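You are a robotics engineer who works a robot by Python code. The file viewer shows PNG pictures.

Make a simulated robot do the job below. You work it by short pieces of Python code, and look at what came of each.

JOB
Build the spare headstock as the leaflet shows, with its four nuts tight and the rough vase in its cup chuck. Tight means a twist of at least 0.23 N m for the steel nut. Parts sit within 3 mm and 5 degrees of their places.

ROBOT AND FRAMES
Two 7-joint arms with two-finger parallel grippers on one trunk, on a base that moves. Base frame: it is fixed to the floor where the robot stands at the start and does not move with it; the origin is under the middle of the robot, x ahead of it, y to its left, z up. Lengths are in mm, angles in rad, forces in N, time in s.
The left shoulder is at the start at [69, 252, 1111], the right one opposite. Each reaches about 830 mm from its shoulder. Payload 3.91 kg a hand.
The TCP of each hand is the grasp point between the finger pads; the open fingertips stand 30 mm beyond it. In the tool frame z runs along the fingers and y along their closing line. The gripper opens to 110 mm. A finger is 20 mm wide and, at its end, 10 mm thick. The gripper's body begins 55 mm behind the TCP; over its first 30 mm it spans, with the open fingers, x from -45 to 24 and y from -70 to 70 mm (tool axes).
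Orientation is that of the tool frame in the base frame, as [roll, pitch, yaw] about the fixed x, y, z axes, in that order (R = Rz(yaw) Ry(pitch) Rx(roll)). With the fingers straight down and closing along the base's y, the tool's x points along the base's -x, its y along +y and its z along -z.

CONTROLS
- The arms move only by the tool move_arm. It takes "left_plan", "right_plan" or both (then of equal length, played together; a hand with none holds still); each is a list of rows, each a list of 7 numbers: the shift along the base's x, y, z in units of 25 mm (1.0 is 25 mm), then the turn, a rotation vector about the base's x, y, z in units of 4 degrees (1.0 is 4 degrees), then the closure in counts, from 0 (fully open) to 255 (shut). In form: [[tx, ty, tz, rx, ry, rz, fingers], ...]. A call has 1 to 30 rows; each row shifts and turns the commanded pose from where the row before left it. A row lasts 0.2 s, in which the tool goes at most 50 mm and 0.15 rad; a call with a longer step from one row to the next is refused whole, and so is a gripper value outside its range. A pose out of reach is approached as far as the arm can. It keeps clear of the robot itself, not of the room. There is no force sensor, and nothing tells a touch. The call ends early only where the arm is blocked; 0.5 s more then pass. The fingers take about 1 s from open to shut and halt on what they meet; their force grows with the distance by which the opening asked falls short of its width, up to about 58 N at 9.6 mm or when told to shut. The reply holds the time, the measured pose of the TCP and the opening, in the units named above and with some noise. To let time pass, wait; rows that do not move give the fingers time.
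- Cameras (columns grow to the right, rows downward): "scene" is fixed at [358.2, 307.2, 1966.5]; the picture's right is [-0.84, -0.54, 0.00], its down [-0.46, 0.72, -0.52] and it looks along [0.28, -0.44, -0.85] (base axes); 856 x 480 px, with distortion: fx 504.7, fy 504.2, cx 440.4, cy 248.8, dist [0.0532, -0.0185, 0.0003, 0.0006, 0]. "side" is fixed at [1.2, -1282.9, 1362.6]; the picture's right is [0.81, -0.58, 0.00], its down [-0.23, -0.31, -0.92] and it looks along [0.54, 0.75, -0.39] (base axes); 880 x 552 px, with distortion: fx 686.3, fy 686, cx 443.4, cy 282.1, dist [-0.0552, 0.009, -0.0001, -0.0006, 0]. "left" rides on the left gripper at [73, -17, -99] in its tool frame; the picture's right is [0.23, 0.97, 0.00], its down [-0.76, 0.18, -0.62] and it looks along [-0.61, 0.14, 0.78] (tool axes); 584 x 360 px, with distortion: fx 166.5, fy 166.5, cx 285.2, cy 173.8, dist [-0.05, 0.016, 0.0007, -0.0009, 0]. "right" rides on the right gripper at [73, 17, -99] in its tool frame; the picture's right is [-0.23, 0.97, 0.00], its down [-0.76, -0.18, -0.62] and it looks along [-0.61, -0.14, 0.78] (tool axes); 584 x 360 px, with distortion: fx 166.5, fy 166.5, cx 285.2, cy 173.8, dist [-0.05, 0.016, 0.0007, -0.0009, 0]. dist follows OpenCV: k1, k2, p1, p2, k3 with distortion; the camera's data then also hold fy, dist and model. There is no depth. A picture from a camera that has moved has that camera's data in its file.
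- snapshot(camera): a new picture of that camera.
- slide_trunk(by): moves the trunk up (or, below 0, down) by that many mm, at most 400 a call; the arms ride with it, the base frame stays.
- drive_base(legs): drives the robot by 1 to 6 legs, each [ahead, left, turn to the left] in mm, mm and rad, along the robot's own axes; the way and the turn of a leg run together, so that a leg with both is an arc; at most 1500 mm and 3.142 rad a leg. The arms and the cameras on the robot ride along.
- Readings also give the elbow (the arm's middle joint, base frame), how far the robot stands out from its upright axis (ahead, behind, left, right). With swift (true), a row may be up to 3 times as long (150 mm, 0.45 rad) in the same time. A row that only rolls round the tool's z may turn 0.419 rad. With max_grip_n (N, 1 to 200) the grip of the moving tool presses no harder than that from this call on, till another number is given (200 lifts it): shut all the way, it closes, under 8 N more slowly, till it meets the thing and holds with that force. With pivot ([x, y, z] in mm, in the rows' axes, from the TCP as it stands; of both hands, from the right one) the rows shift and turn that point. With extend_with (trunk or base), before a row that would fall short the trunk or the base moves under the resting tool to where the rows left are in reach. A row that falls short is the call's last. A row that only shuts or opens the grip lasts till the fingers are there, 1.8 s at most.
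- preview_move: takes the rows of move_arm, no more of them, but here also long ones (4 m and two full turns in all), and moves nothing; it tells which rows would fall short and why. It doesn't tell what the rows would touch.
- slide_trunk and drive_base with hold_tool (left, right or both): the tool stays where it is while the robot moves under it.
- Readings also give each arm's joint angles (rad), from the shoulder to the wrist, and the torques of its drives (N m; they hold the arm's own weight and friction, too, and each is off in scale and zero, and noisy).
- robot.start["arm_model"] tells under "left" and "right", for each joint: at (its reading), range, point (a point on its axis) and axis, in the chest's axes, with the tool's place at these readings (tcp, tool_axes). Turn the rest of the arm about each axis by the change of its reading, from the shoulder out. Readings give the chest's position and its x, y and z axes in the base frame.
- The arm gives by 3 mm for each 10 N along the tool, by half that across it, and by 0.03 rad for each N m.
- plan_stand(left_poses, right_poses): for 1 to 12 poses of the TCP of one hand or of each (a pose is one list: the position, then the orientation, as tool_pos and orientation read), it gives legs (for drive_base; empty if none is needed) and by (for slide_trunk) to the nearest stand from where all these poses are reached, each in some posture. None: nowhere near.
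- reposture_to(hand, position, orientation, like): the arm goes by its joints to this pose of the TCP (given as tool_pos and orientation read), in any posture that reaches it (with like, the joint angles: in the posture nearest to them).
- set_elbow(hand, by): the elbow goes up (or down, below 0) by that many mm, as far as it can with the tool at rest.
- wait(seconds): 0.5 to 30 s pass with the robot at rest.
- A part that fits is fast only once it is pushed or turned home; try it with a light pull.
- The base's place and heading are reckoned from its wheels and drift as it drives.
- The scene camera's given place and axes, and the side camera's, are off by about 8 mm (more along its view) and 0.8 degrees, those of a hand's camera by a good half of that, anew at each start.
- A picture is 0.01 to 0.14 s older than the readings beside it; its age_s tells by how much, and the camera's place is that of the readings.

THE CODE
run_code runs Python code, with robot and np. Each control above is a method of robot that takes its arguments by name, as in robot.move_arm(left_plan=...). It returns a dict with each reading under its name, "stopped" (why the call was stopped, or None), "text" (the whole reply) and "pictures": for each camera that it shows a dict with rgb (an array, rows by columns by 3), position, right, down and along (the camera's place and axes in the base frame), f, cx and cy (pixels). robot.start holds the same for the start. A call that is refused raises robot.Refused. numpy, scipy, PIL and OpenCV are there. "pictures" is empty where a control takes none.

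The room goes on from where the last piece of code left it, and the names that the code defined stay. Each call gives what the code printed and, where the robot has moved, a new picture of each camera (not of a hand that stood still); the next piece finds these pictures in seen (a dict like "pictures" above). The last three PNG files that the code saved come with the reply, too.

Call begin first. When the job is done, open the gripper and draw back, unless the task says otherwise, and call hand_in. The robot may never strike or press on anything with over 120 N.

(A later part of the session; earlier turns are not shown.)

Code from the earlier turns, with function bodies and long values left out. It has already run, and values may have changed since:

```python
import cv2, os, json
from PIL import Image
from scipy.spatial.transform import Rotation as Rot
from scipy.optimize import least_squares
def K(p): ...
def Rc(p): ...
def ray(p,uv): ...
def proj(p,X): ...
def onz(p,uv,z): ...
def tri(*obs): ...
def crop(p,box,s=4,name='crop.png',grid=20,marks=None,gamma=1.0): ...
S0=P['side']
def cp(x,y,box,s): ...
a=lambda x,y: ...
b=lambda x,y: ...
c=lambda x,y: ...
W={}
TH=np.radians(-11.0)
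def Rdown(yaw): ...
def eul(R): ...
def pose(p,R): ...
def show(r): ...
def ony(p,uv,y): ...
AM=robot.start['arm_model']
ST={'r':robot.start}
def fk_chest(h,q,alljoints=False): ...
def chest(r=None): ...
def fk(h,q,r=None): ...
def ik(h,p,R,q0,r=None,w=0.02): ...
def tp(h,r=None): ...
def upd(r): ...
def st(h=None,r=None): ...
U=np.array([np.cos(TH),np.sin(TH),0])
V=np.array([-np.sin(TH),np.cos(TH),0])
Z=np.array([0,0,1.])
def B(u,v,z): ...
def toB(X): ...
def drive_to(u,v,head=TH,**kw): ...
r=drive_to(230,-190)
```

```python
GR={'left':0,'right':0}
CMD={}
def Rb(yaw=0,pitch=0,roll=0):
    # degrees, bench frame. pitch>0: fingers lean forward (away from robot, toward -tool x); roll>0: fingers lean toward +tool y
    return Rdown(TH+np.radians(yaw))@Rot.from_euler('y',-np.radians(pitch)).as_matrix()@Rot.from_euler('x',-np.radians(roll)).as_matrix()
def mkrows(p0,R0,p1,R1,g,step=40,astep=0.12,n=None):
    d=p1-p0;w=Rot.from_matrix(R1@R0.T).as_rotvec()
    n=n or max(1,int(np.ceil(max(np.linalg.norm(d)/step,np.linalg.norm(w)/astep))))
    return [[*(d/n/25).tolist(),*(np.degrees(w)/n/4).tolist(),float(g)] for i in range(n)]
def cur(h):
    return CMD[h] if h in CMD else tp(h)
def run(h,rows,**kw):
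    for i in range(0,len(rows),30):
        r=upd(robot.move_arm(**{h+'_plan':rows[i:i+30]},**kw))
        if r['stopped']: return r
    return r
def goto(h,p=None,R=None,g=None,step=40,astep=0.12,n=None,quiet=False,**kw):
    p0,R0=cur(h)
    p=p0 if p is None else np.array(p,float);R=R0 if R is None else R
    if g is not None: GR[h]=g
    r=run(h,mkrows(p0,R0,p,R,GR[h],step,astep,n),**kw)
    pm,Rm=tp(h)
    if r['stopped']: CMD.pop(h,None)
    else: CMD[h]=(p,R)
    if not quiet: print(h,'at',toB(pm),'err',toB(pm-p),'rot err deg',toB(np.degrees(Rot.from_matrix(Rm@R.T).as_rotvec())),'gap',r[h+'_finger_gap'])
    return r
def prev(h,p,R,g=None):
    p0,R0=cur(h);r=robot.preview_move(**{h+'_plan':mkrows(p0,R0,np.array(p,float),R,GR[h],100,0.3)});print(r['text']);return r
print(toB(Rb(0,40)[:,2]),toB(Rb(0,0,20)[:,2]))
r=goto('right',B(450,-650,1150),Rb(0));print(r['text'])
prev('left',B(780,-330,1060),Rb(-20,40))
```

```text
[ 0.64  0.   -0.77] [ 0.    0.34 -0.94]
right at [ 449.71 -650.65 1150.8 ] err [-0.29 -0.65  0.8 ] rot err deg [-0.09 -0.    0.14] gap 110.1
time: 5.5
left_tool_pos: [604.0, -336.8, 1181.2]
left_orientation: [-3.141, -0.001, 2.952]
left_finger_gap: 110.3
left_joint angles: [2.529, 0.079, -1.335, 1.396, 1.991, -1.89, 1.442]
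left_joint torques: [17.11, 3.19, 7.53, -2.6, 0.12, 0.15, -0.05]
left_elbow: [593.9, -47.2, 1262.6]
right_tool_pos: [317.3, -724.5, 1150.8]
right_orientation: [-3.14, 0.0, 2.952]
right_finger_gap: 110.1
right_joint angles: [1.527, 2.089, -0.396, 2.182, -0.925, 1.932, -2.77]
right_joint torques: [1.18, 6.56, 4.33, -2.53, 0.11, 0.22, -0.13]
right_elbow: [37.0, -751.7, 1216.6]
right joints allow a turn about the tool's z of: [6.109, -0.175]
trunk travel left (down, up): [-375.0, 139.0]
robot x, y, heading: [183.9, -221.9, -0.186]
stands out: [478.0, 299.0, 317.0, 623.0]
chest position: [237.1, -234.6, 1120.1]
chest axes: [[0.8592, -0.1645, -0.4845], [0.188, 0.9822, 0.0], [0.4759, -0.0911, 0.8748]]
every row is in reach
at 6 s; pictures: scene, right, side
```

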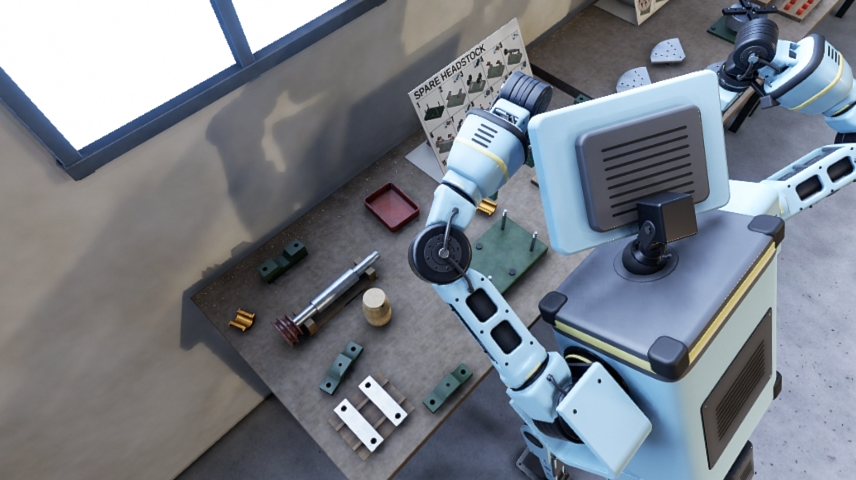

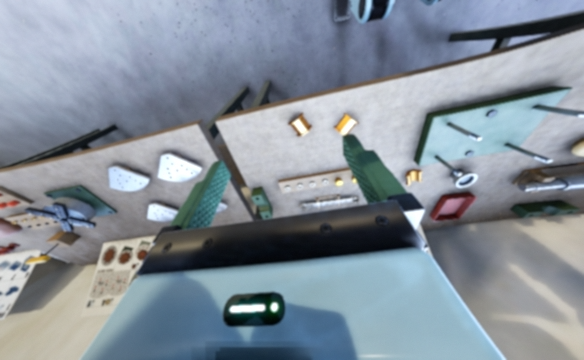

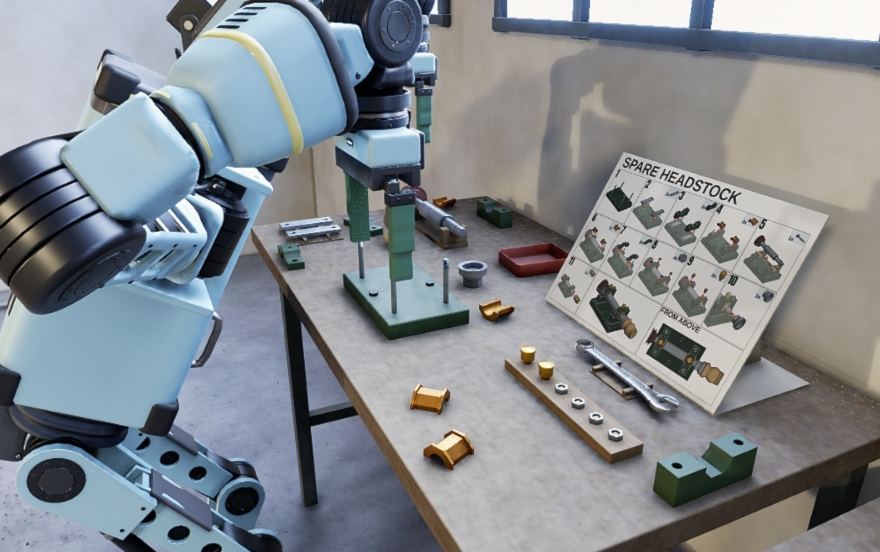

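```python
def snap(c): return robot.snapshot(camera=c)['pictures'][c]
LO=B(887,-291,842);LX=-V;LY=B(150,0,259)/np.hypot(150,259)
def unwarp(p,O,ex,ey,xr,yr,s=3):
    xs=np.arange(xr[0],xr[1],1/s);ys=np.arange(yr[1],yr[0],-1/s)
    X=O+xs[None,:,None]*ex+ys[:,None,None]*ey
    uv=proj(p,X.reshape(-1,3)).reshape(len(ys),len(xs),2).astype(np.float32)
    return cv2.remap(p['rgb'],uv[...,0],uv[...,1],cv2.INTER_CUBIC)
goto('left',B(750,-300,1100),Rb(-20,45))
r=goto('left',B(870,-390,1030),Rb(-25,50));st('left')
p=snap('left');LV=[p]
Image.fromarray(unwarp(p,LO,LX,LY,(-10,430),(-10,310),3)).save('a.png')
Image.fromarray(unwarp(S0,LO,LX,LY,(-10,430),(-10,310),3)).save('b.png')
```

```text
left at [ 748.64 -301.29 1099.3 ] err [-1.36 -1.29 -0.7 ] rot err deg [0.18 0.08 0.29] gap 110.3
left at [ 855.17 -379.19 1039.  ] err [-14.83  10.81   9.  ] rot err deg [0.19 0.65 0.9 ] gap 110.3
left pos [767.1, -535.4, 1039.0] ori [-3.139, 0.861, 2.531] gap 110.3 
   q [2.271, -0.229, -1.689, 1.066, 1.077, -1.014, 1.093] tau [20.14, 3.43, 7.19, -1.57, -0.53, 0.53, 0.03] elb [592.0, -152.3, 1170.0]
   t 9.1 base [183.9, -221.9, -0.186] chest [236.4, -234.1, 1120.5] [0.8597, -0.1646, -0.4835] [-375.0, 139.0]
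at 9 s; pictures: scene, left, side, a.png, b.png
```

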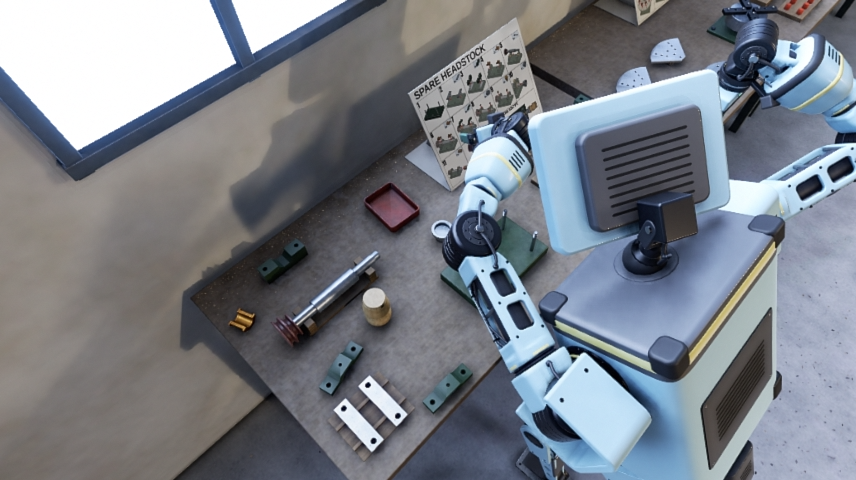

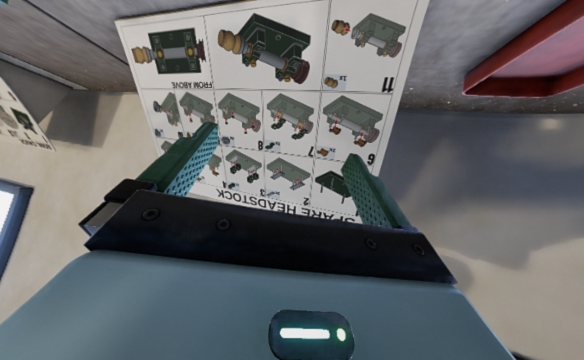

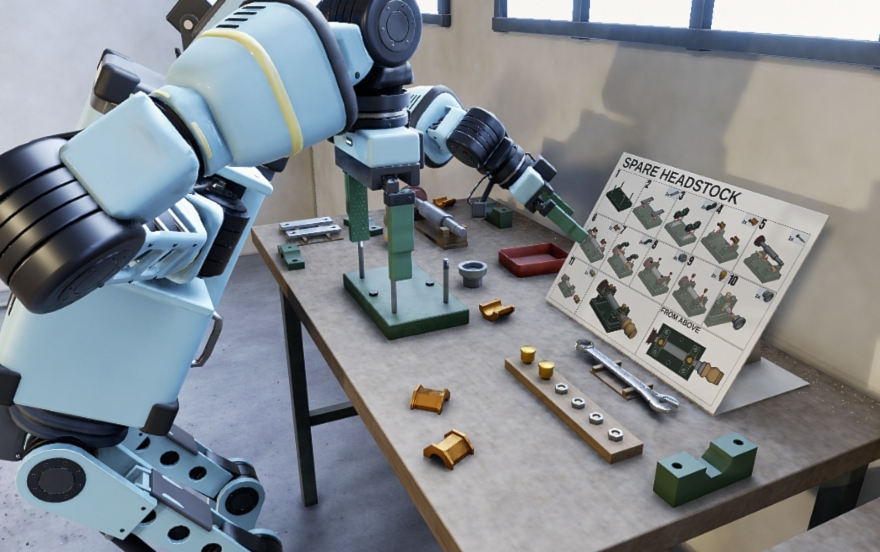

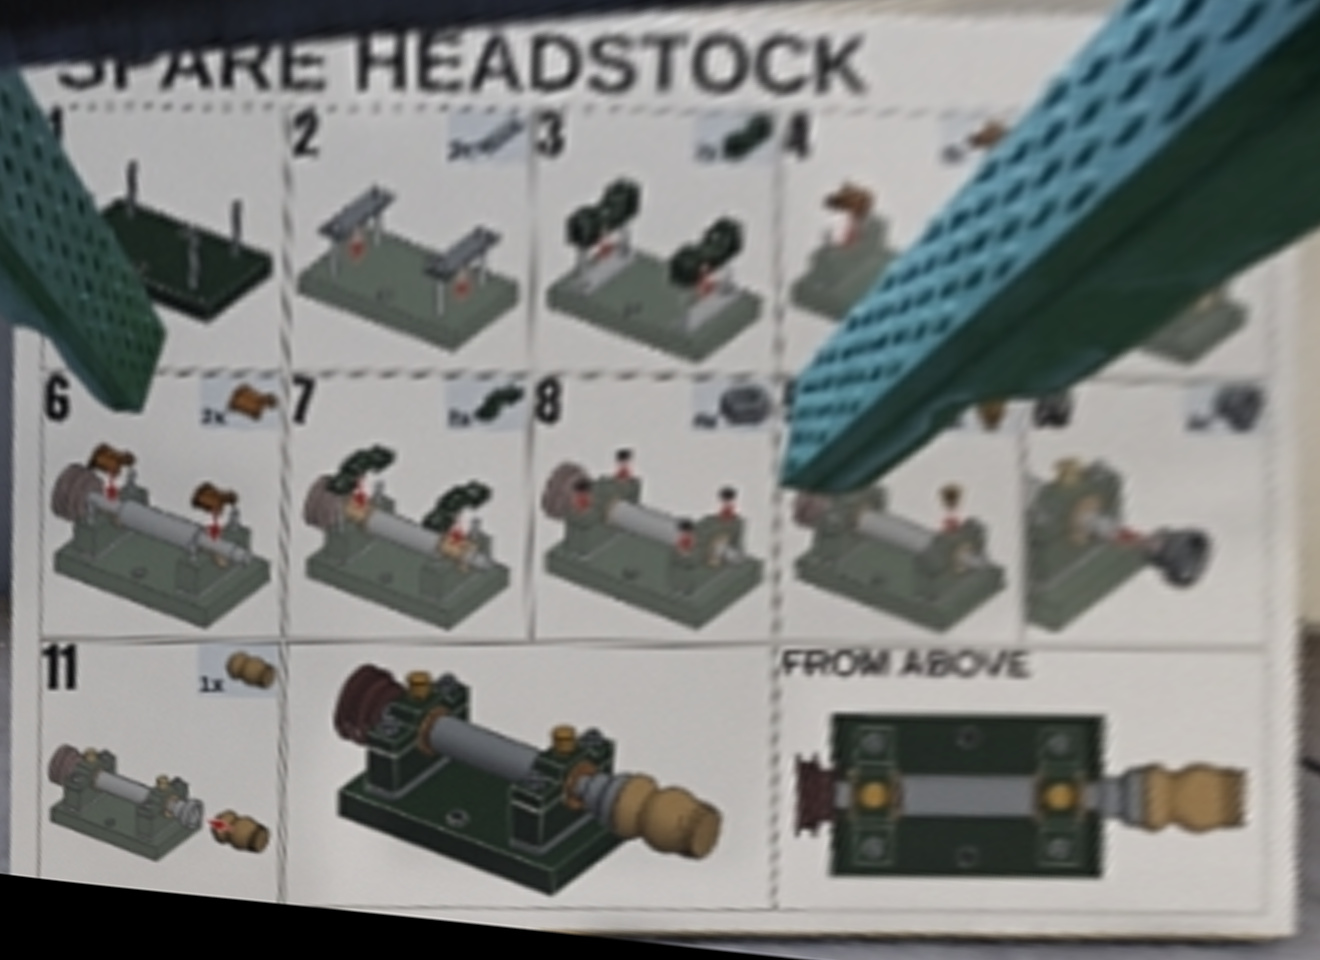

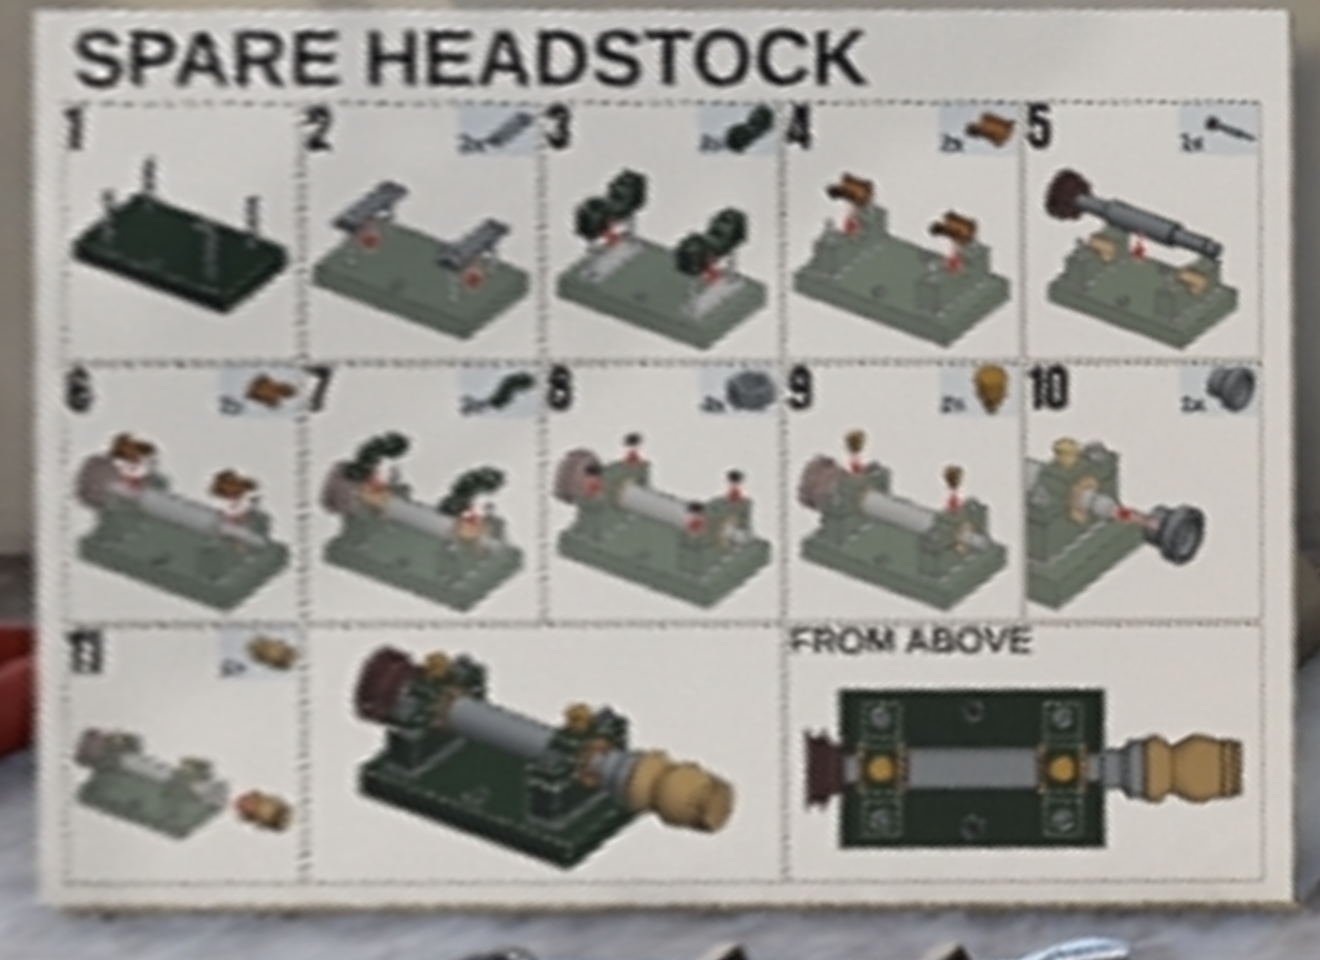

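```python
print(r['text'].split('time:')[0], [l for l in r['text'].split('\n') if ':' not in l or 'short' in l or 'reach' in l])
KEYS=set(k for k in robot.start.keys())
def extra(r):
    return [l for l in r['text'].split('\n') if l.split(':')[0] not in KEYS and 'joints allow' not in l and l.strip()]
print(extra(r), [k for k in r if k not in KEYS])
def run(h,rows,**kw):
    for i in range(0,len(rows),30):
        r=upd(robot.move_arm(**{h+'_plan':rows[i:i+30]},**kw))
        e=extra(r)
        if e: print('NOTE',e)
        r['short']=bool(e)
        if r['stopped'] or e: return r
    return r
def goto(h,p=None,R=None,g=None,step=40,astep=0.12,n=None,quiet=False,**kw):
    p0,R0=cur(h)
    p=p0 if p is None else np.array(p,float);R=R0 if R is None else R
    if g is not None: GR[h]=g
    r=run(h,mkrows(p0,R0,p,R,GR[h],step,astep,n),**kw)
    pm,Rm=tp(h)
    if r['stopped'] or r['short']: CMD.pop(h,None)
    else: CMD[h]=(p,R)
    if not quiet: print(h,'at',toB(pm),'err',toB(pm-p),'rot err deg',toB(np.degrees(Rot.from_matrix(Rm@R.T).as_rotvec())),'gap',r[h+'_finger_gap'])
    return r
CMD.pop('left')
goto('left',B(750,-250,1080),Rb(-10,30))
r=goto('left',B(690,-190,1010),Rb(0,0));st('left')
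```

```text
["left hand out of reach, approached as far as the arm can: row 5 (row 5: the arm would meet the robot's body; short by 19.0 mm and 0.017 rad)"]
["left hand out of reach, approached as far as the arm can: row 5 (row 5: the arm would meet the robot's body; short by 19.0 mm and 0.017 rad)"] ['left hand out of reach, approached as far as the arm can', "left joints allow a turn about the tool's z of"]
left at [ 751.37 -250.84 1077.8 ] err [ 1.37 -0.84 -2.2 ] rot err deg [-0.02 -0.54 -0.19] gap 110.3
left at [ 689.55 -190.12 1008.8 ] err [-0.45 -0.12 -1.2 ] rot err deg [-0.09 -0.29 -0.15] gap 110.3
left pos [640.6, -318.2, 1008.8] ori [-3.14, 0.005, 2.947] gap 110.3 
   q [2.241, 0.211, -1.52, 1.644, 1.738, -1.641, 1.435] tau [18.53, 1.94, 9.16, -1.44, 0.18, 0.18, -0.08] elb [628.3, -12.9, 1172.0]
   t 11.9 base [183.9, -221.9, -0.186] chest [236.5, -232.7, 1123.0] [0.8612, -0.1649, -0.4807] [-375.0, 139.0]
at 12 s; pictures: scene, left, side
```

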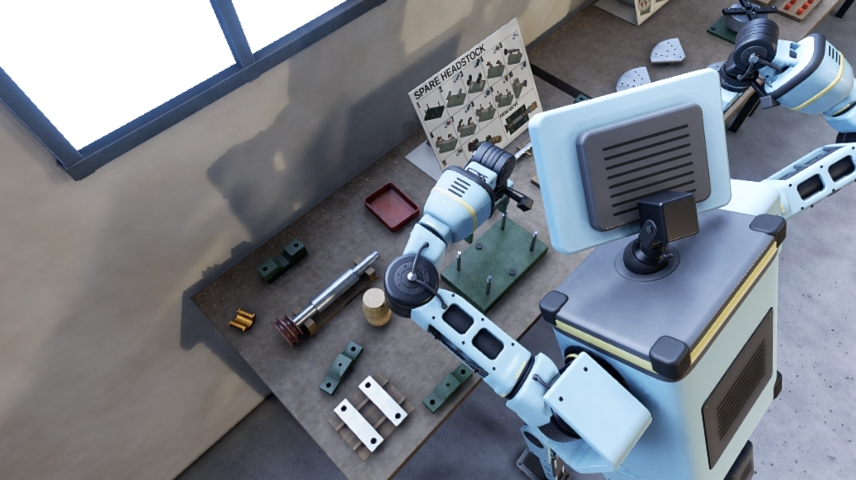

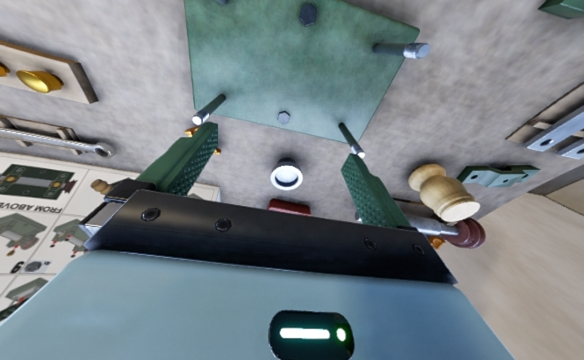

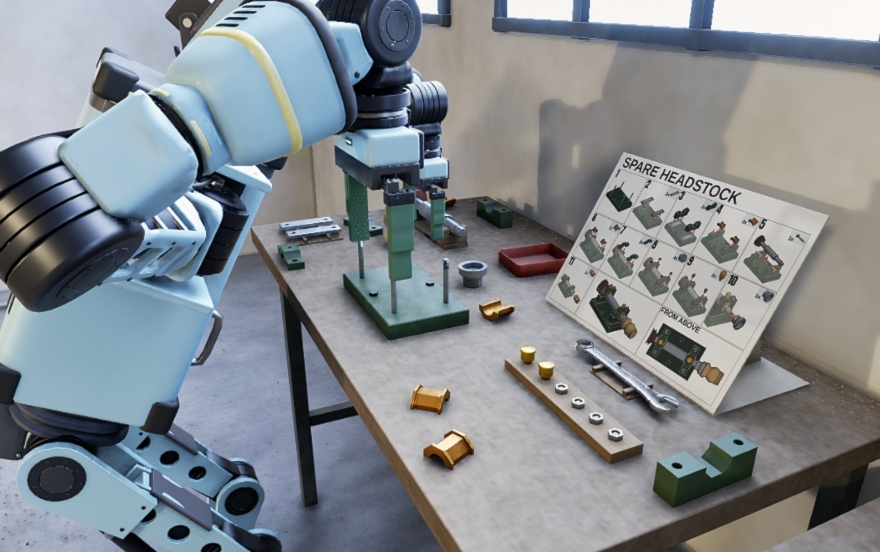

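```python
import pickle
CAMT={'left':np.array([73,-17,-99.]),'right':np.array([73,17,-99.])}
def view(h,w=0.5):
    r=upd(robot.wait(seconds=w));p=snap(h);p['tool']=tp(h);p['hand']=h;p['gap']=r[h+'_finger_gap'];p['q']=np.array(r[h+'_joint angles']);return p
def aim(h,T,R,dist,ang=12):
    d=R@np.array([-np.sin(np.radians(ang)),0,np.cos(np.radians(ang))])
    return T-d*dist-R@CAMT[h]
CALL=[]
T=B(645,-190,880)
for yaw,pitch,roll,dist in [(0,0,0,250),(0,25,0,270),(0,-15,0,250),(-45,0,0,250),(-90,0,0,250),(-130,0,0,250),(-90,25,0,270),(-45,0,-20,280),(0,0,-25,280),(45,0,0,250),(80,0,0,250),(0,0,0,330)]:
    R=Rb(yaw,pitch,roll);p=aim('left',T,R,dist)
    low=min((p+R@np.array([sx*10,sy*70,30]))[2] for sx in(-1,1) for sy in(-1,1))
    if low<975: p[2]+=975-low
    p0,R0=cur('left')
    pv=robot.preview_move(left_plan=mkrows(p0,R0,p,R,0,60,0.2))
    if 'every row' not in pv['text']: print('skip',yaw,pitch,roll,pv['text']);continue
    goto('left',p,R);CALL.append(view('left'))
def mosaic(ims,cols,name):
    h=max(i.shape[0] for i in ims);w=max(i.shape[1] for i in ims);rows=(len(ims)+cols-1)//cols
    M=np.zeros((rows*h,cols*w,3),np.uint8)
    for k,i in enumerate(ims): M[k//cols*h:k//cols*h+i.shape[0],k%cols*w:k%cols*w+i.shape[1]]=i
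    Image.fromarray(M).save(name)
mosaic([p['rgb'][:250] for p in CALL],3,'a.png')
```

```text
left at [ 666.68 -171.54 1023.9 ] err [ 0.66  1.46 -1.64] rot err deg [-0.09 -0.4  -0.15] gap 110.3
left at [ 591.22 -173.27 1035.6 ] err [ 0.71 -0.27 -1.16] rot err deg [-0.29 -0.38 -0.23] gap 110.3
left at [ 702.58 -172.82 1013.3 ] err [-0.39  0.18 -1.84] rot err deg [-0.14  0.01 -0.23] gap 110.3
left at [ 672.19 -193.09 1024.1 ] err [ 0.31 -0.24 -1.44] rot err deg [-0.02 -0.06 -0.36] gap 110.3
left at [ 662.24 -212.14 1023.6 ] err [ 0.24 -1.11 -1.94] rot err deg [ 0.06  0.21 -0.22] gap 110.3
left at [ 645.34 -215.32 1023.4 ] err [ 0.83  1.71 -2.14] rot err deg [-0.15  0.08 -0.21] gap 110.3
left at [ 662.99 -136.3  1035.8 ] err [ 0.99 -0.79 -0.96] rot err deg [-0.21 -0.29 -0.08] gap 110.3
left at [ 709.6  -147.61 1036.5 ] err [ 0.56 -0.75 -2.02] rot err deg [ 0.02  0.22 -0.18] gap 110.3
left at [ 660.82 -101.58 1029.5 ] err [ 1.04 -0.89 -2.27] rot err deg [-0.3  -0.11 -0.09] gap 110.3
left at [ 647.54 -164.77 1022.4 ] err [-0.31 -1.66 -3.14] rot err deg [ 0.1  -0.06 -0.16] gap 110.3
left at [ 631.96 -165.86 1023.8 ] err [ 0.05  0.48 -1.74] rot err deg [ 0.03 -0.16 -0.44] gap 110.3
left at [ 649.54 -172.43 1100.9 ] err [ 0.15  0.57 -2.89] rot err deg [-0.21 -0.06 -0.21] gap 110.3
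at 38 s; pictures: scene, left, side, a.png
```

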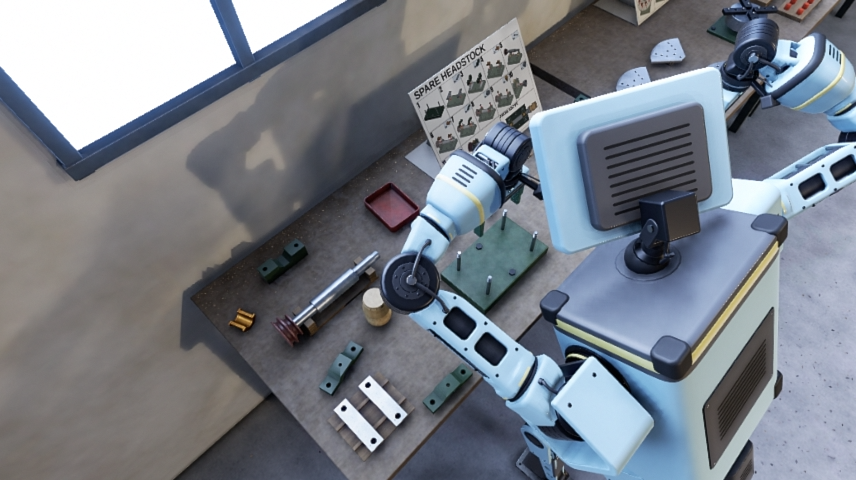

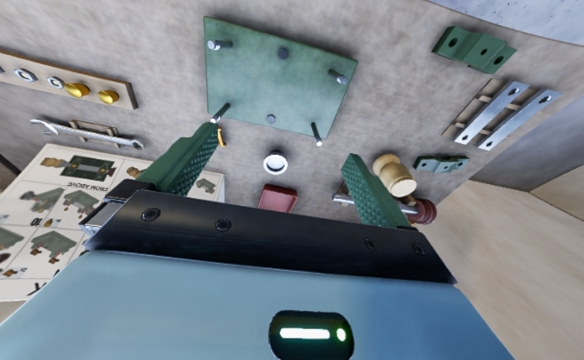

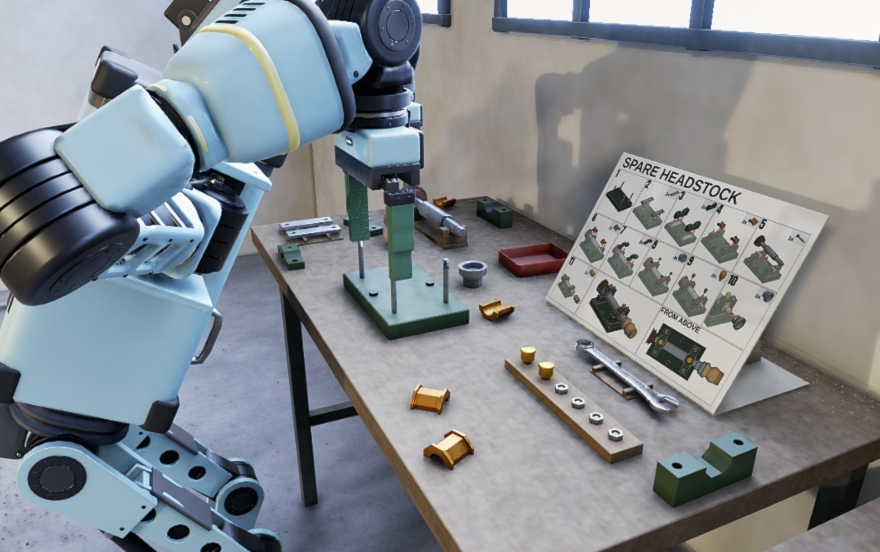

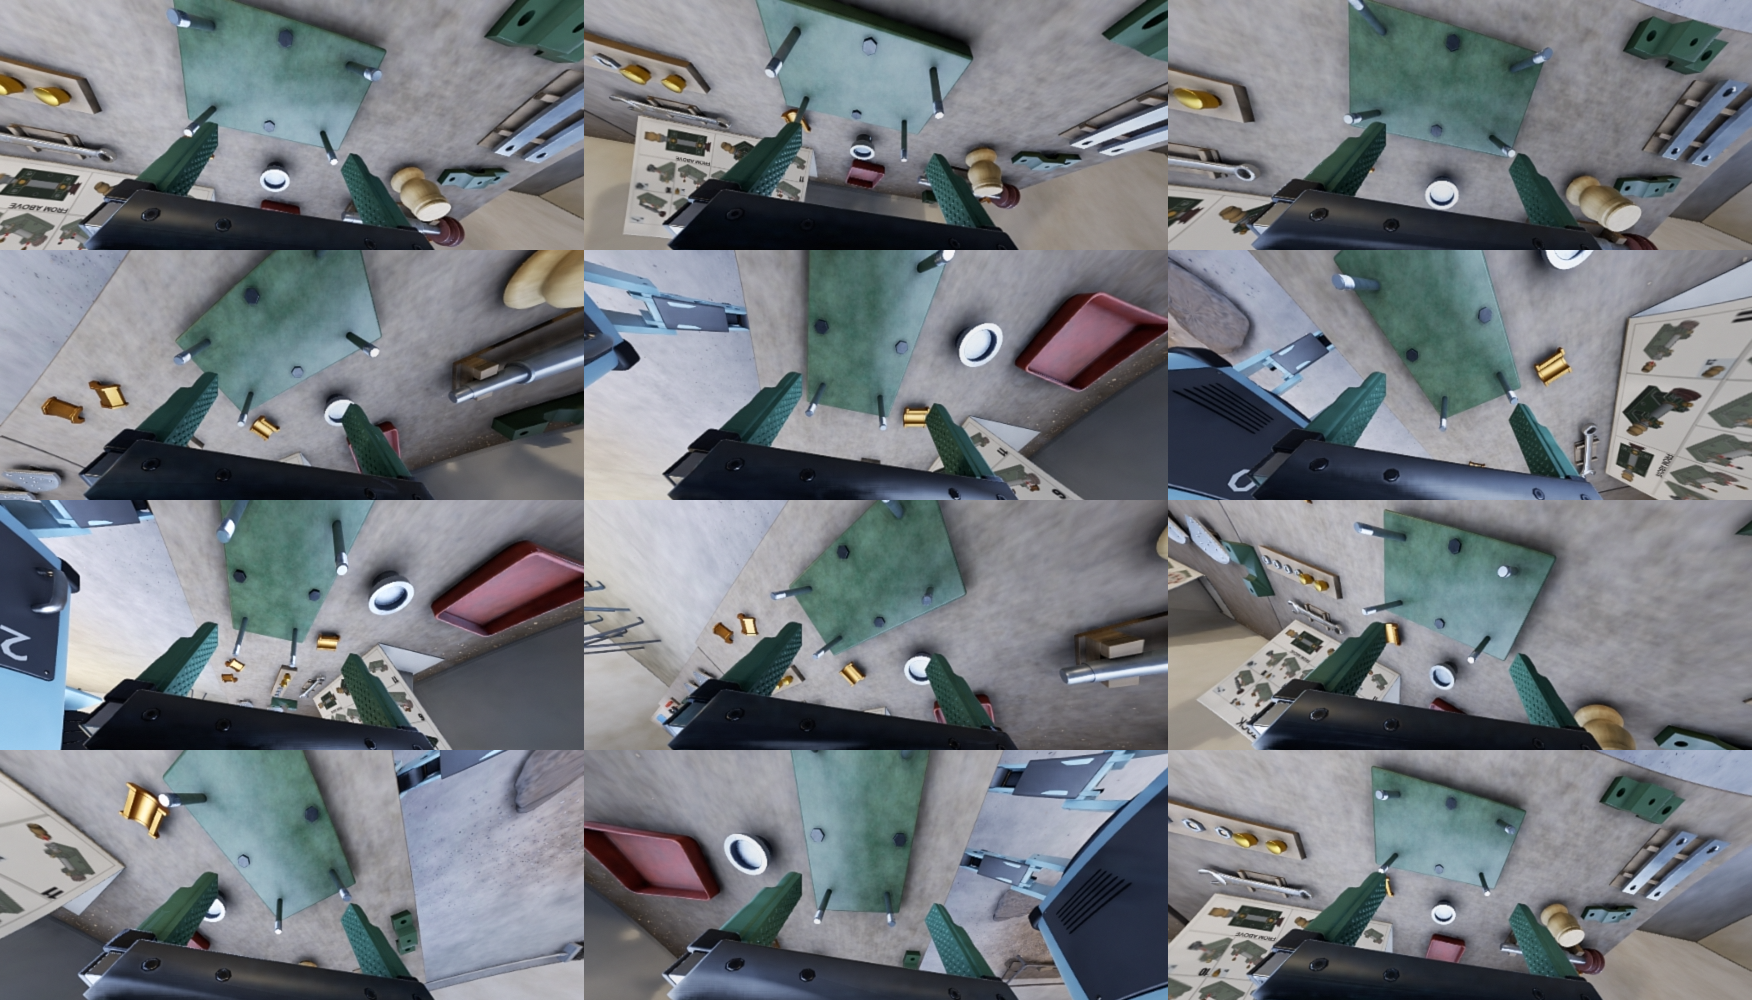

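```python
from scipy import ndimage as ndi
DEL={'left':np.zeros(6),'right':np.zeros(6)}
def cal(p,d=None):
    d=DEL[p['hand']] if d is None else d
    R=Rc(p);q=dict(p);R2=R@Rot.from_rotvec(d[3:]).as_matrix()
    q['position']=p['position']+R@d[:3];q['right'],q['down'],q['along']=R2.T;q['hand']='done';return q
DEL['done']=np.zeros(6)
MASK={}
m=np.ones((360,584),np.uint8);cv2.fillPoly(m,[np.array([(0,315),(75,245),(72,220),(110,180),(135,172),(200,115),(225,118),(222,160),(200,190),(345,205),(335,160),(350,145),(370,160),(415,220),(440,230),(465,285),(530,360),(0,360)])],0);MASK['left']=m
m=np.ones((360,584),np.uint8);cv2.fillPoly(m,[np.array([(70,360),(130,272),(155,225),(170,215),(212,155),(232,158),(240,190),(222,218),(358,200),(335,140),(350,128),(382,150),(410,190),(430,205),(435,250),(530,360)])],0);MASK['right']=m
def ortho(p,z,ur,vr,s=1,mask=None):
    us=np.arange(ur[1],ur[0],-1/s);vs=np.arange(vr[1],vr[0],-1/s)
    X=us[:,None,None]*U+vs[None,:,None]*V+Z*z
    c=(X-p['position'])@Rc(p)
    uv=proj(p,X.reshape(-1,3)).reshape(len(us),len(vs),2).astype(np.float32)
    bad=(c[...,2]<20)|(np.hypot(c[...,0],c[...,1])>2.4*c[...,2]);uv[bad]=-10
    im=cv2.remap(p['rgb'],uv[...,0],uv[...,1],cv2.INTER_CUBIC)
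    if mask is None: return im
    return im,cv2.remap(mask,uv[...,0],uv[...,1],cv2.INTER_NEAREST)
def hp(im):
    g=np.log(im.astype(np.float32).mean(2)+10);return ndi.gaussian_filter(g,1.2)-ndi.gaussian_filter(g,7)
def subpix(c):
    y,x=np.unravel_index(c.argmax(),c.shape)
    if y in(0,c.shape[0]-1) or x in(0,c.shape[1]-1): return None
    dx=(c[y,x-1]-c[y,x+1])/(2*(c[y,x-1]-2*c[y,x]+c[y,x+1]));dy=(c[y-1,x]-c[y+1,x])/(2*(c[y-1,x]-2*c[y,x]+c[y+1,x]))
    return x+dx,y+dy,c[y,x]
UR=(480,900);VR=(-560,100)
def matches(views,zs,S=8,H=18,thr=0.7,dels=None):
    out=[]
    cv=[cal(p) for p in views]
    for li,z in enumerate(zs):
        O=[ortho(q,z,UR,VR,1,MASK[p['hand']]) for p,q in zip(views,cv)];G=[hp(o[0]) for o in O]
        Ms=[]
        for (im,mk),g in zip(O,G):
            f=ndi.gaussian_filter(im.astype(float),(1,1,0));green=(f[...,1]-f[...,0]>12)
            ok=(mk>0)&(green if li==1 else (np.abs(f[...,1]-f[...,0])<14)&(np.abs(f[...,2]-f[...,0])<25))&(np.abs(g)<0.13)
            Ms.append(ndi.minimum_filter(ok.astype(np.uint8),2*H+5))
        st_=14 if li==1 else 24
        for y in range(H+S,O[0][0].shape[0]-H-S,st_):
            for x in range(H+S,O[0][0].shape[1]-H-S,st_):
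                X=B(UR[1]-y,VR[1]-x,z)
                ids=[i for i in range(len(views)) if Ms[i][y,x] and np.linalg.norm(X-cv[i]['position'])<400]
                if len(ids)<2: continue
                ids.sort(key=lambda i:np.linalg.norm(X-cv[i]['position']));i0=ids[0]
                ob=[(i0,proj(cv[i0],X))]
                for i in ids[1:]:
                    s=subpix(cv2.matchTemplate(G[i][y-H-S:y+H+S+1,x-H-S:x+H+S+1],G[i0][y-H:y+H+1,x-H:x+H+1],cv2.TM_CCOEFF_NORMED))
                    if s and s[2]>thr: ob.append((i,proj(cv[i],B(UR[1]-(y+s[1]-S),VR[1]-(x+s[0]-S),z))))
                if len(ob)>1: out.append((li,ob))
    return out
def ba(views,M,zs,h):
    pid=np.array([k for k,(l,ob) in enumerate(M) for o in ob]);vid=np.array([o[0] for l,ob in M for o in ob]);uv=np.array([o[1] for l,ob in M for o in ob]);lv=np.array([l for l,ob in M for o in ob])
    def f(x):
        X=np.zeros((len(pid),3))
        for i,p in enumerate(views):
            s=vid==i
            if s.sum()<1: continue
            q=cal(p,np.r_[x[:3],x[3:6]/100]) if p['hand']==h else cal(p)
            d=ray(q,uv[s]).reshape(-1,3);t=(x[6:8][lv[s]]-q['position'][2])/d[:,2];X[s]=q['position']+d*t[:,None]
        mean=np.stack([np.bincount(pid,X[:,j])/np.bincount(pid) for j in range(2)],1)
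        return (X[:,:2]-mean[pid]).ravel()
    s=least_squares(f,np.r_[DEL[h][:3],DEL[h][3:]*100,zs],loss='soft_l1',f_scale=0.5)
    r=f(s.x).reshape(-1,2)
    print('n',len(M),len(pid),'med',np.median(np.linalg.norm(r,axis=1)),'x',s.x)
    print(' per view',[(int((vid==i).sum()),np.round(np.median(r[vid==i],0),1).tolist()) for i in range(len(views)) if (vid==i).any()])
    DEL[h]=np.r_[s.x[:3],s.x[3:6]/100];return s.x[6:8]
zs=[842,867]
for it,S_ in enumerate([14,6,4]):
    M=matches(CALL,zs,S=S_);zs=ba(CALL,M,zs,'left')
mosaic([ortho(cal(p),zs[1],(540,760),(-350,-30),1.8) for p in CALL],3,'a.png')
```

```text
n 209 1092 med 0.7527392132226087 x [ -1.05   3.78  -2.86  -0.62   1.51  -1.57 838.94 869.82]
 per view [(127, [-0.0, 0.1]), (83, [1.3, 0.2]), (123, [-0.6, -0.6]), (103, [-0.4, -0.4]), (84, [0.3, 0.8]), (86, [-0.8, -0.0]), (60, [0.3, 0.3]), (104, [0.3, -0.5]), (94, [0.4, 0.5]), (81, [0.5, -0.0]), (83, [-0.8, -0.6]), (64, [-0.2, 0.7])]
n 213 1129 med 0.7585705804490974 x [ -0.88   3.91  -3.19  -0.62   1.54  -1.71 838.75 869.81]
 per view [(123, [0.0, 0.1]), (82, [1.2, 0.2]), (134, [-0.5, -0.6]), (101, [-0.4, -0.4]), (86, [0.4, 0.8]), (93, [-0.7, -0.0]), (66, [0.3, 0.3]), (113, [0.3, -0.5]), (101, [0.3, 0.6]), (76, [0.5, 0.1]), (89, [-0.7, -0.6]), (65, [-0.2, 0.8])]
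n 208 1128 med 0.7552914188720594 x [ -0.96   4.11  -3.21  -0.57   1.53  -1.65 838.65 869.68]
 per view [(123, [0.0, 0.1]), (78, [1.3, 0.2]), (133, [-0.6, -0.6]), (107, [-0.4, -0.4]), (86, [0.4, 0.8]), (90, [-0.8, -0.0]), (70, [0.3, 0.3]), (119, [0.2, -0.6]), (99, [0.4, 0.5]), (73, [0.5, 0.0]), (91, [-0.7, -0.5]), (59, [-0.2, 0.8])]
at 38 s; pictures: a.png
```

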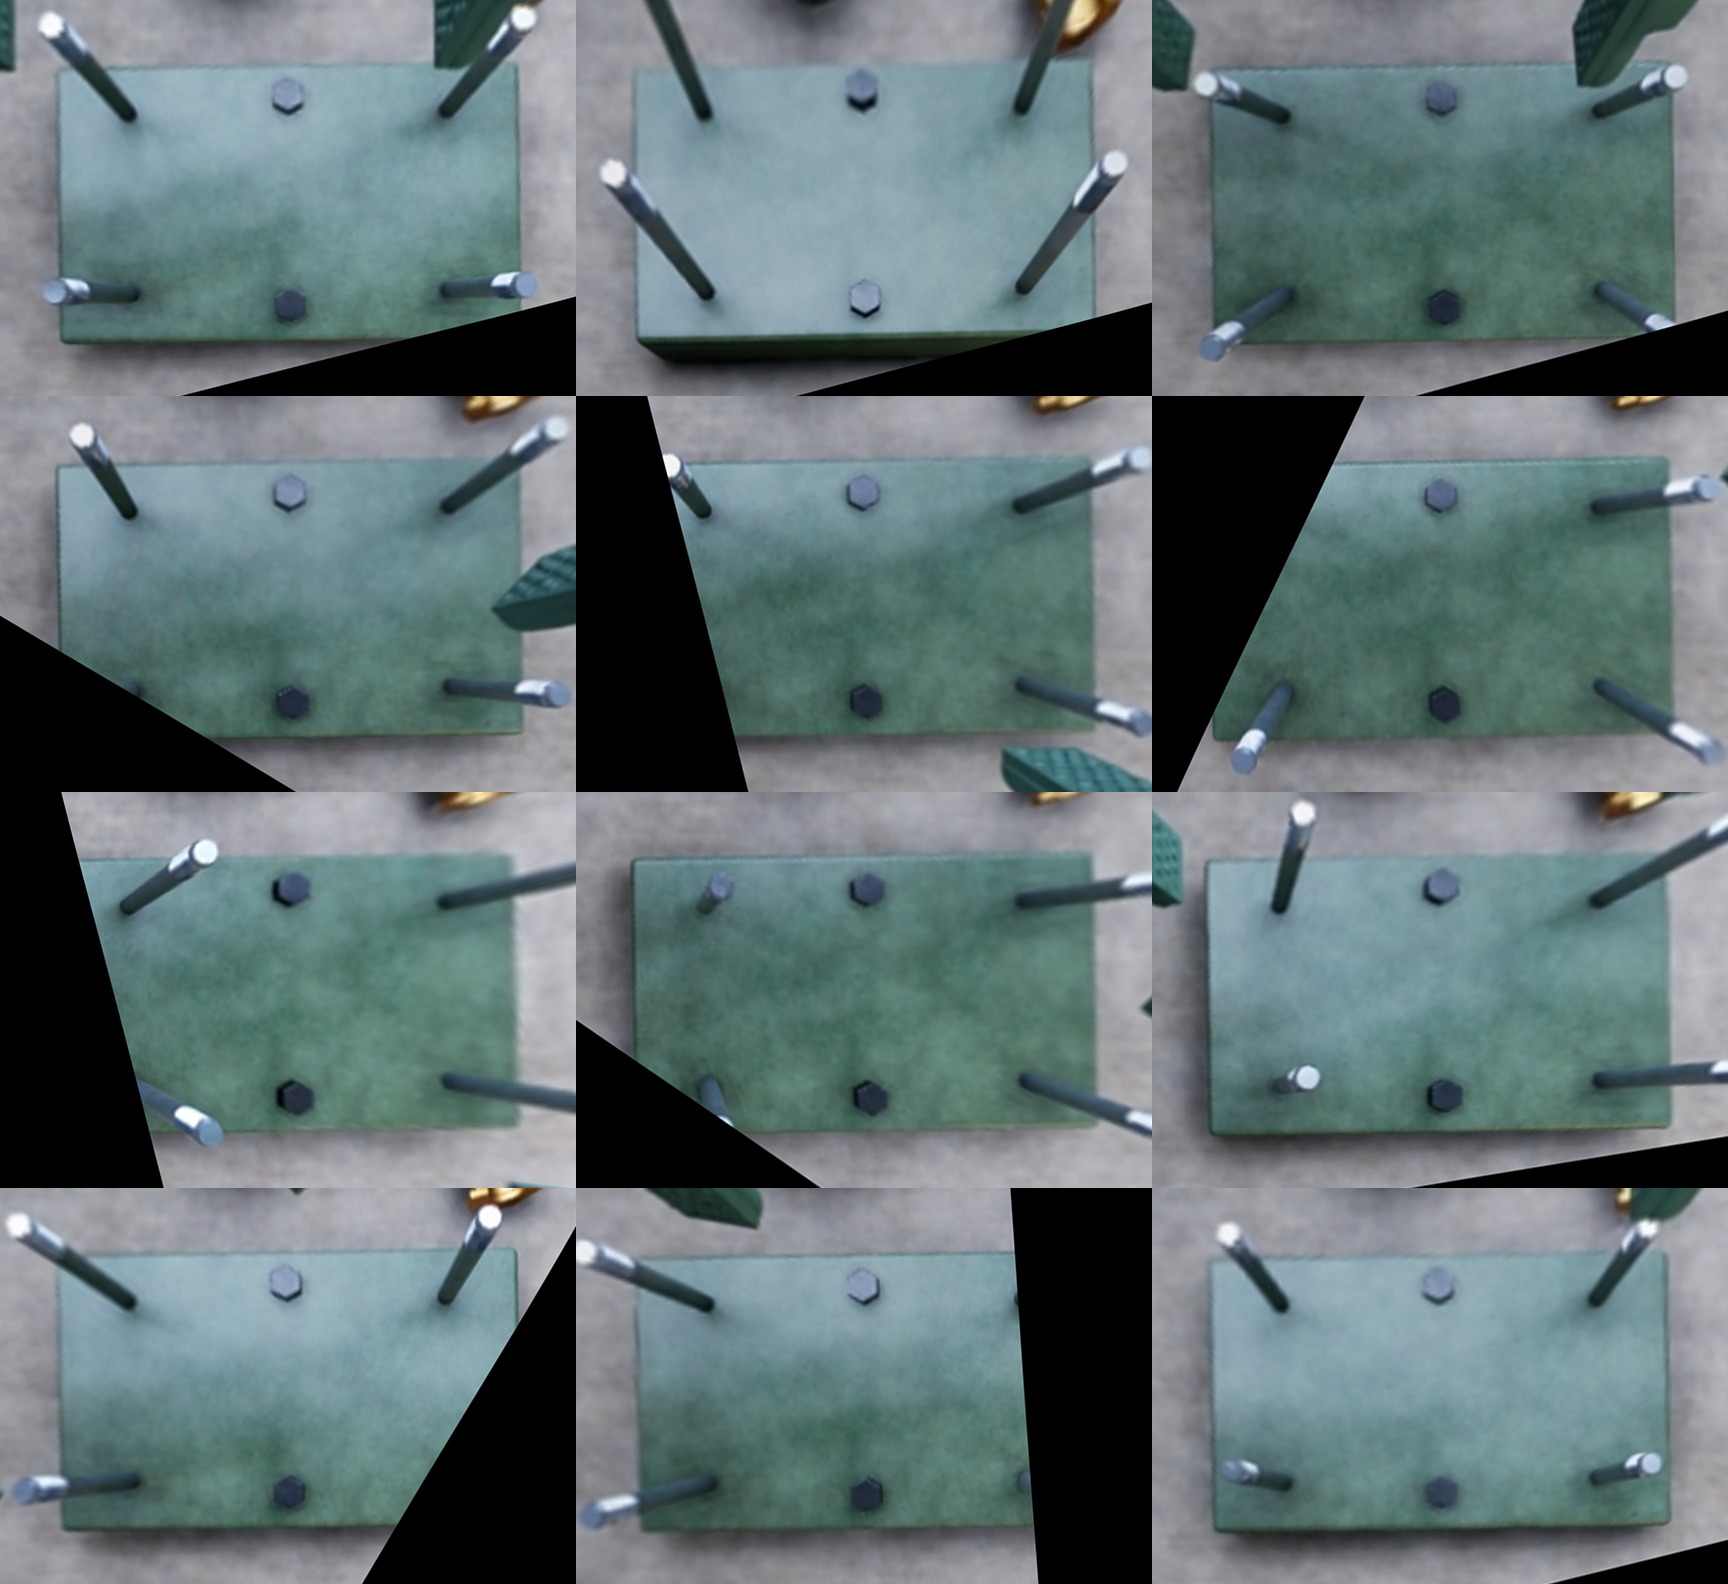

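```python
for p in CALL:
    t,R=p['tool'];print(R.T@(p['position']-t),np.degrees(Rot.from_matrix(R.T@Rc(p)).as_rotvec()),p['q'])
for i in range(4):
    p=view('left');print(p['position'],p['tool'][0],np.degrees(eul(Rc(p))),np.degrees(eul(p['tool'][1])))
# per-view free pose
def ba_free(views,M,zs):
    pid=np.array([k for k,(l,ob) in enumerate(M) for o in ob]);vid=np.array([o[0] for l,ob in M for o in ob]);uv=np.array([o[1] for l,ob in M for o in ob]);lv=np.array([l for l,ob in M for o in ob])
    cv=[cal(p) for p in views];D=np.zeros((len(pid),3))
    for i,q in enumerate(cv): D[vid==i]=ray(q,uv[vid==i])
    Pp=np.array([q['position'] for q in cv]);Tp=np.array([p['tool'][0] for p in views])
    def f(x):
        y=x[2:].reshape(-1,6);Rs=Rot.from_rotvec(y[:,3:]/100)
        o=Tp+Rs.apply(Pp-Tp)+y[:,:3];d=Rs[vid].apply(D)
        X=o[vid]+d*((x[:2][lv]-o[vid,2])/d[:,2])[:,None]
        mean=np.stack([np.bincount(pid,X[:,j])/np.bincount(pid) for j in range(2)],1)
        return np.r_[(X[:,:2]-mean[pid]).ravel(),y[:,:3].ravel()*0.4,y[:,3:].ravel()*0.6]
    s=least_squares(f,np.r_[zs,np.zeros(6*len(views))],loss='soft_l1',f_scale=0.5)
    print(s.x[:2],np.median(np.abs(s.fun)));y=s.x[2:].reshape(-1,6);print(np.c_[toB(y[:,:3]),toB(np.degrees(y[:,3:]/100))])
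ba_free(CALL,M,zs)
```

```text
[ 73.5  -17.75 -98.47] [-32.47 -25.89  73.95] [ 2.26  0.27 -1.49  1.76  1.77 -1.66  1.5 ]
[ 72.32 -17.23 -97.69] [-32.71 -25.8   73.8 ] [ 2.43  0.25 -1.52  2.23  1.52 -1.64  1.97]
[ 73.05 -17.82 -98.79] [-32.34 -25.75  73.85] [ 2.2   0.2  -1.5   1.43  1.93 -1.77  1.27]
[ 72.82 -17.36 -99.54] [-32.59 -25.77  73.73] [ 2.21  0.21 -1.44  1.69  1.73 -1.71  0.71]
[ 74.82 -16.37 -99.44] [-32.56 -25.86  73.77] [ 2.2   0.15 -1.4   1.67  1.72 -1.75 -0.03]
[ 70.89 -16.47 -99.23] [-32.51 -25.77  73.76] [ 2.18  0.14 -1.38  1.72  1.71 -1.76 -0.66]
[ 73.86 -16.86 -98.42] [-32.41 -25.89  73.73] [ 2.01  0.58 -1.2   1.99  1.73 -1.46 -0.15]
[  72.54  -16.86 -100.74] [-32.59 -25.68  73.79] [ 2.13  0.37 -1.33  1.53  1.94 -1.69  0.45]
[  73.59  -16.79 -100.29] [-32.64 -25.79  73.71] [ 2.12  0.71 -1.33  2.04  1.82 -1.37  1.34]
[ 72.57 -17.17 -99.44] [-32.5  -25.67  73.72] [ 2.32  0.31 -1.53  1.85  1.82 -1.61  2.32]
[ 74.9  -16.44 -96.73] [-32.46 -25.86  73.58] [ 2.36  0.31 -1.58  1.9   1.85 -1.56  2.97]
[ 73.85 -16.69 -98.7 ] [-32.54 -25.88  73.8 ] [ 2.39  0.26 -1.41  1.72  1.92 -1.75  1.51]
[ 528.6 -294.7 1199.5] [ 604.3 -293.4 1100.8] [141.39   0.28  91.77] [-179.74    0.06  168.68]
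[ 528.6 -294.7 1199.6] [ 604.3 -293.4 1100.9] [141.39   0.28  91.77] [-179.74    0.06  168.68]
[ 528.6 -294.7 1199.6] [ 604.3 -293.4 1100.9] [141.38   0.28  91.77] [-179.74    0.06  168.68]
[ 528.6 -294.7 1199.6] [ 604.3 -293.3 1100.9] [141.39   0.28  91.77] [-179.74    0.06  168.68]
[842.61 873.01] 0.1059680133035954
[[ 0.79  0.42 -0.22  0.28  0.11  0.1 ]
 [ 0.1  -1.26  0.75  0.53 -0.04  0.1 ]
 [-0.11  1.52 -0.82  0.2  -0.01 -0.08]
 [ 0.52  0.46 -1.04  0.25 -0.04 -0.05]
 [-0.39 -1.09 -0.55  0.2   0.03 -0.04]
 [ 0.09  0.6  -0.81  0.05  0.04 -0.12]
 [-1.7  -1.52  0.41  0.05 -0.36  0.04]
 [-1.27 -0.14 -0.39  0.14 -0.07 -0.03]
 [-0.15 -1.66 -0.01  0.22 -0.13 -0.13]
 [ 0.3   0.75  0.43  0.25  0.24  0.02]
 [ 0.8   1.56  1.16  0.24  0.15 -0.08]
 [ 0.26 -0.16  1.54  0.15 -0.04 -0.06]]
at 41 s; pictures: scene, side
```

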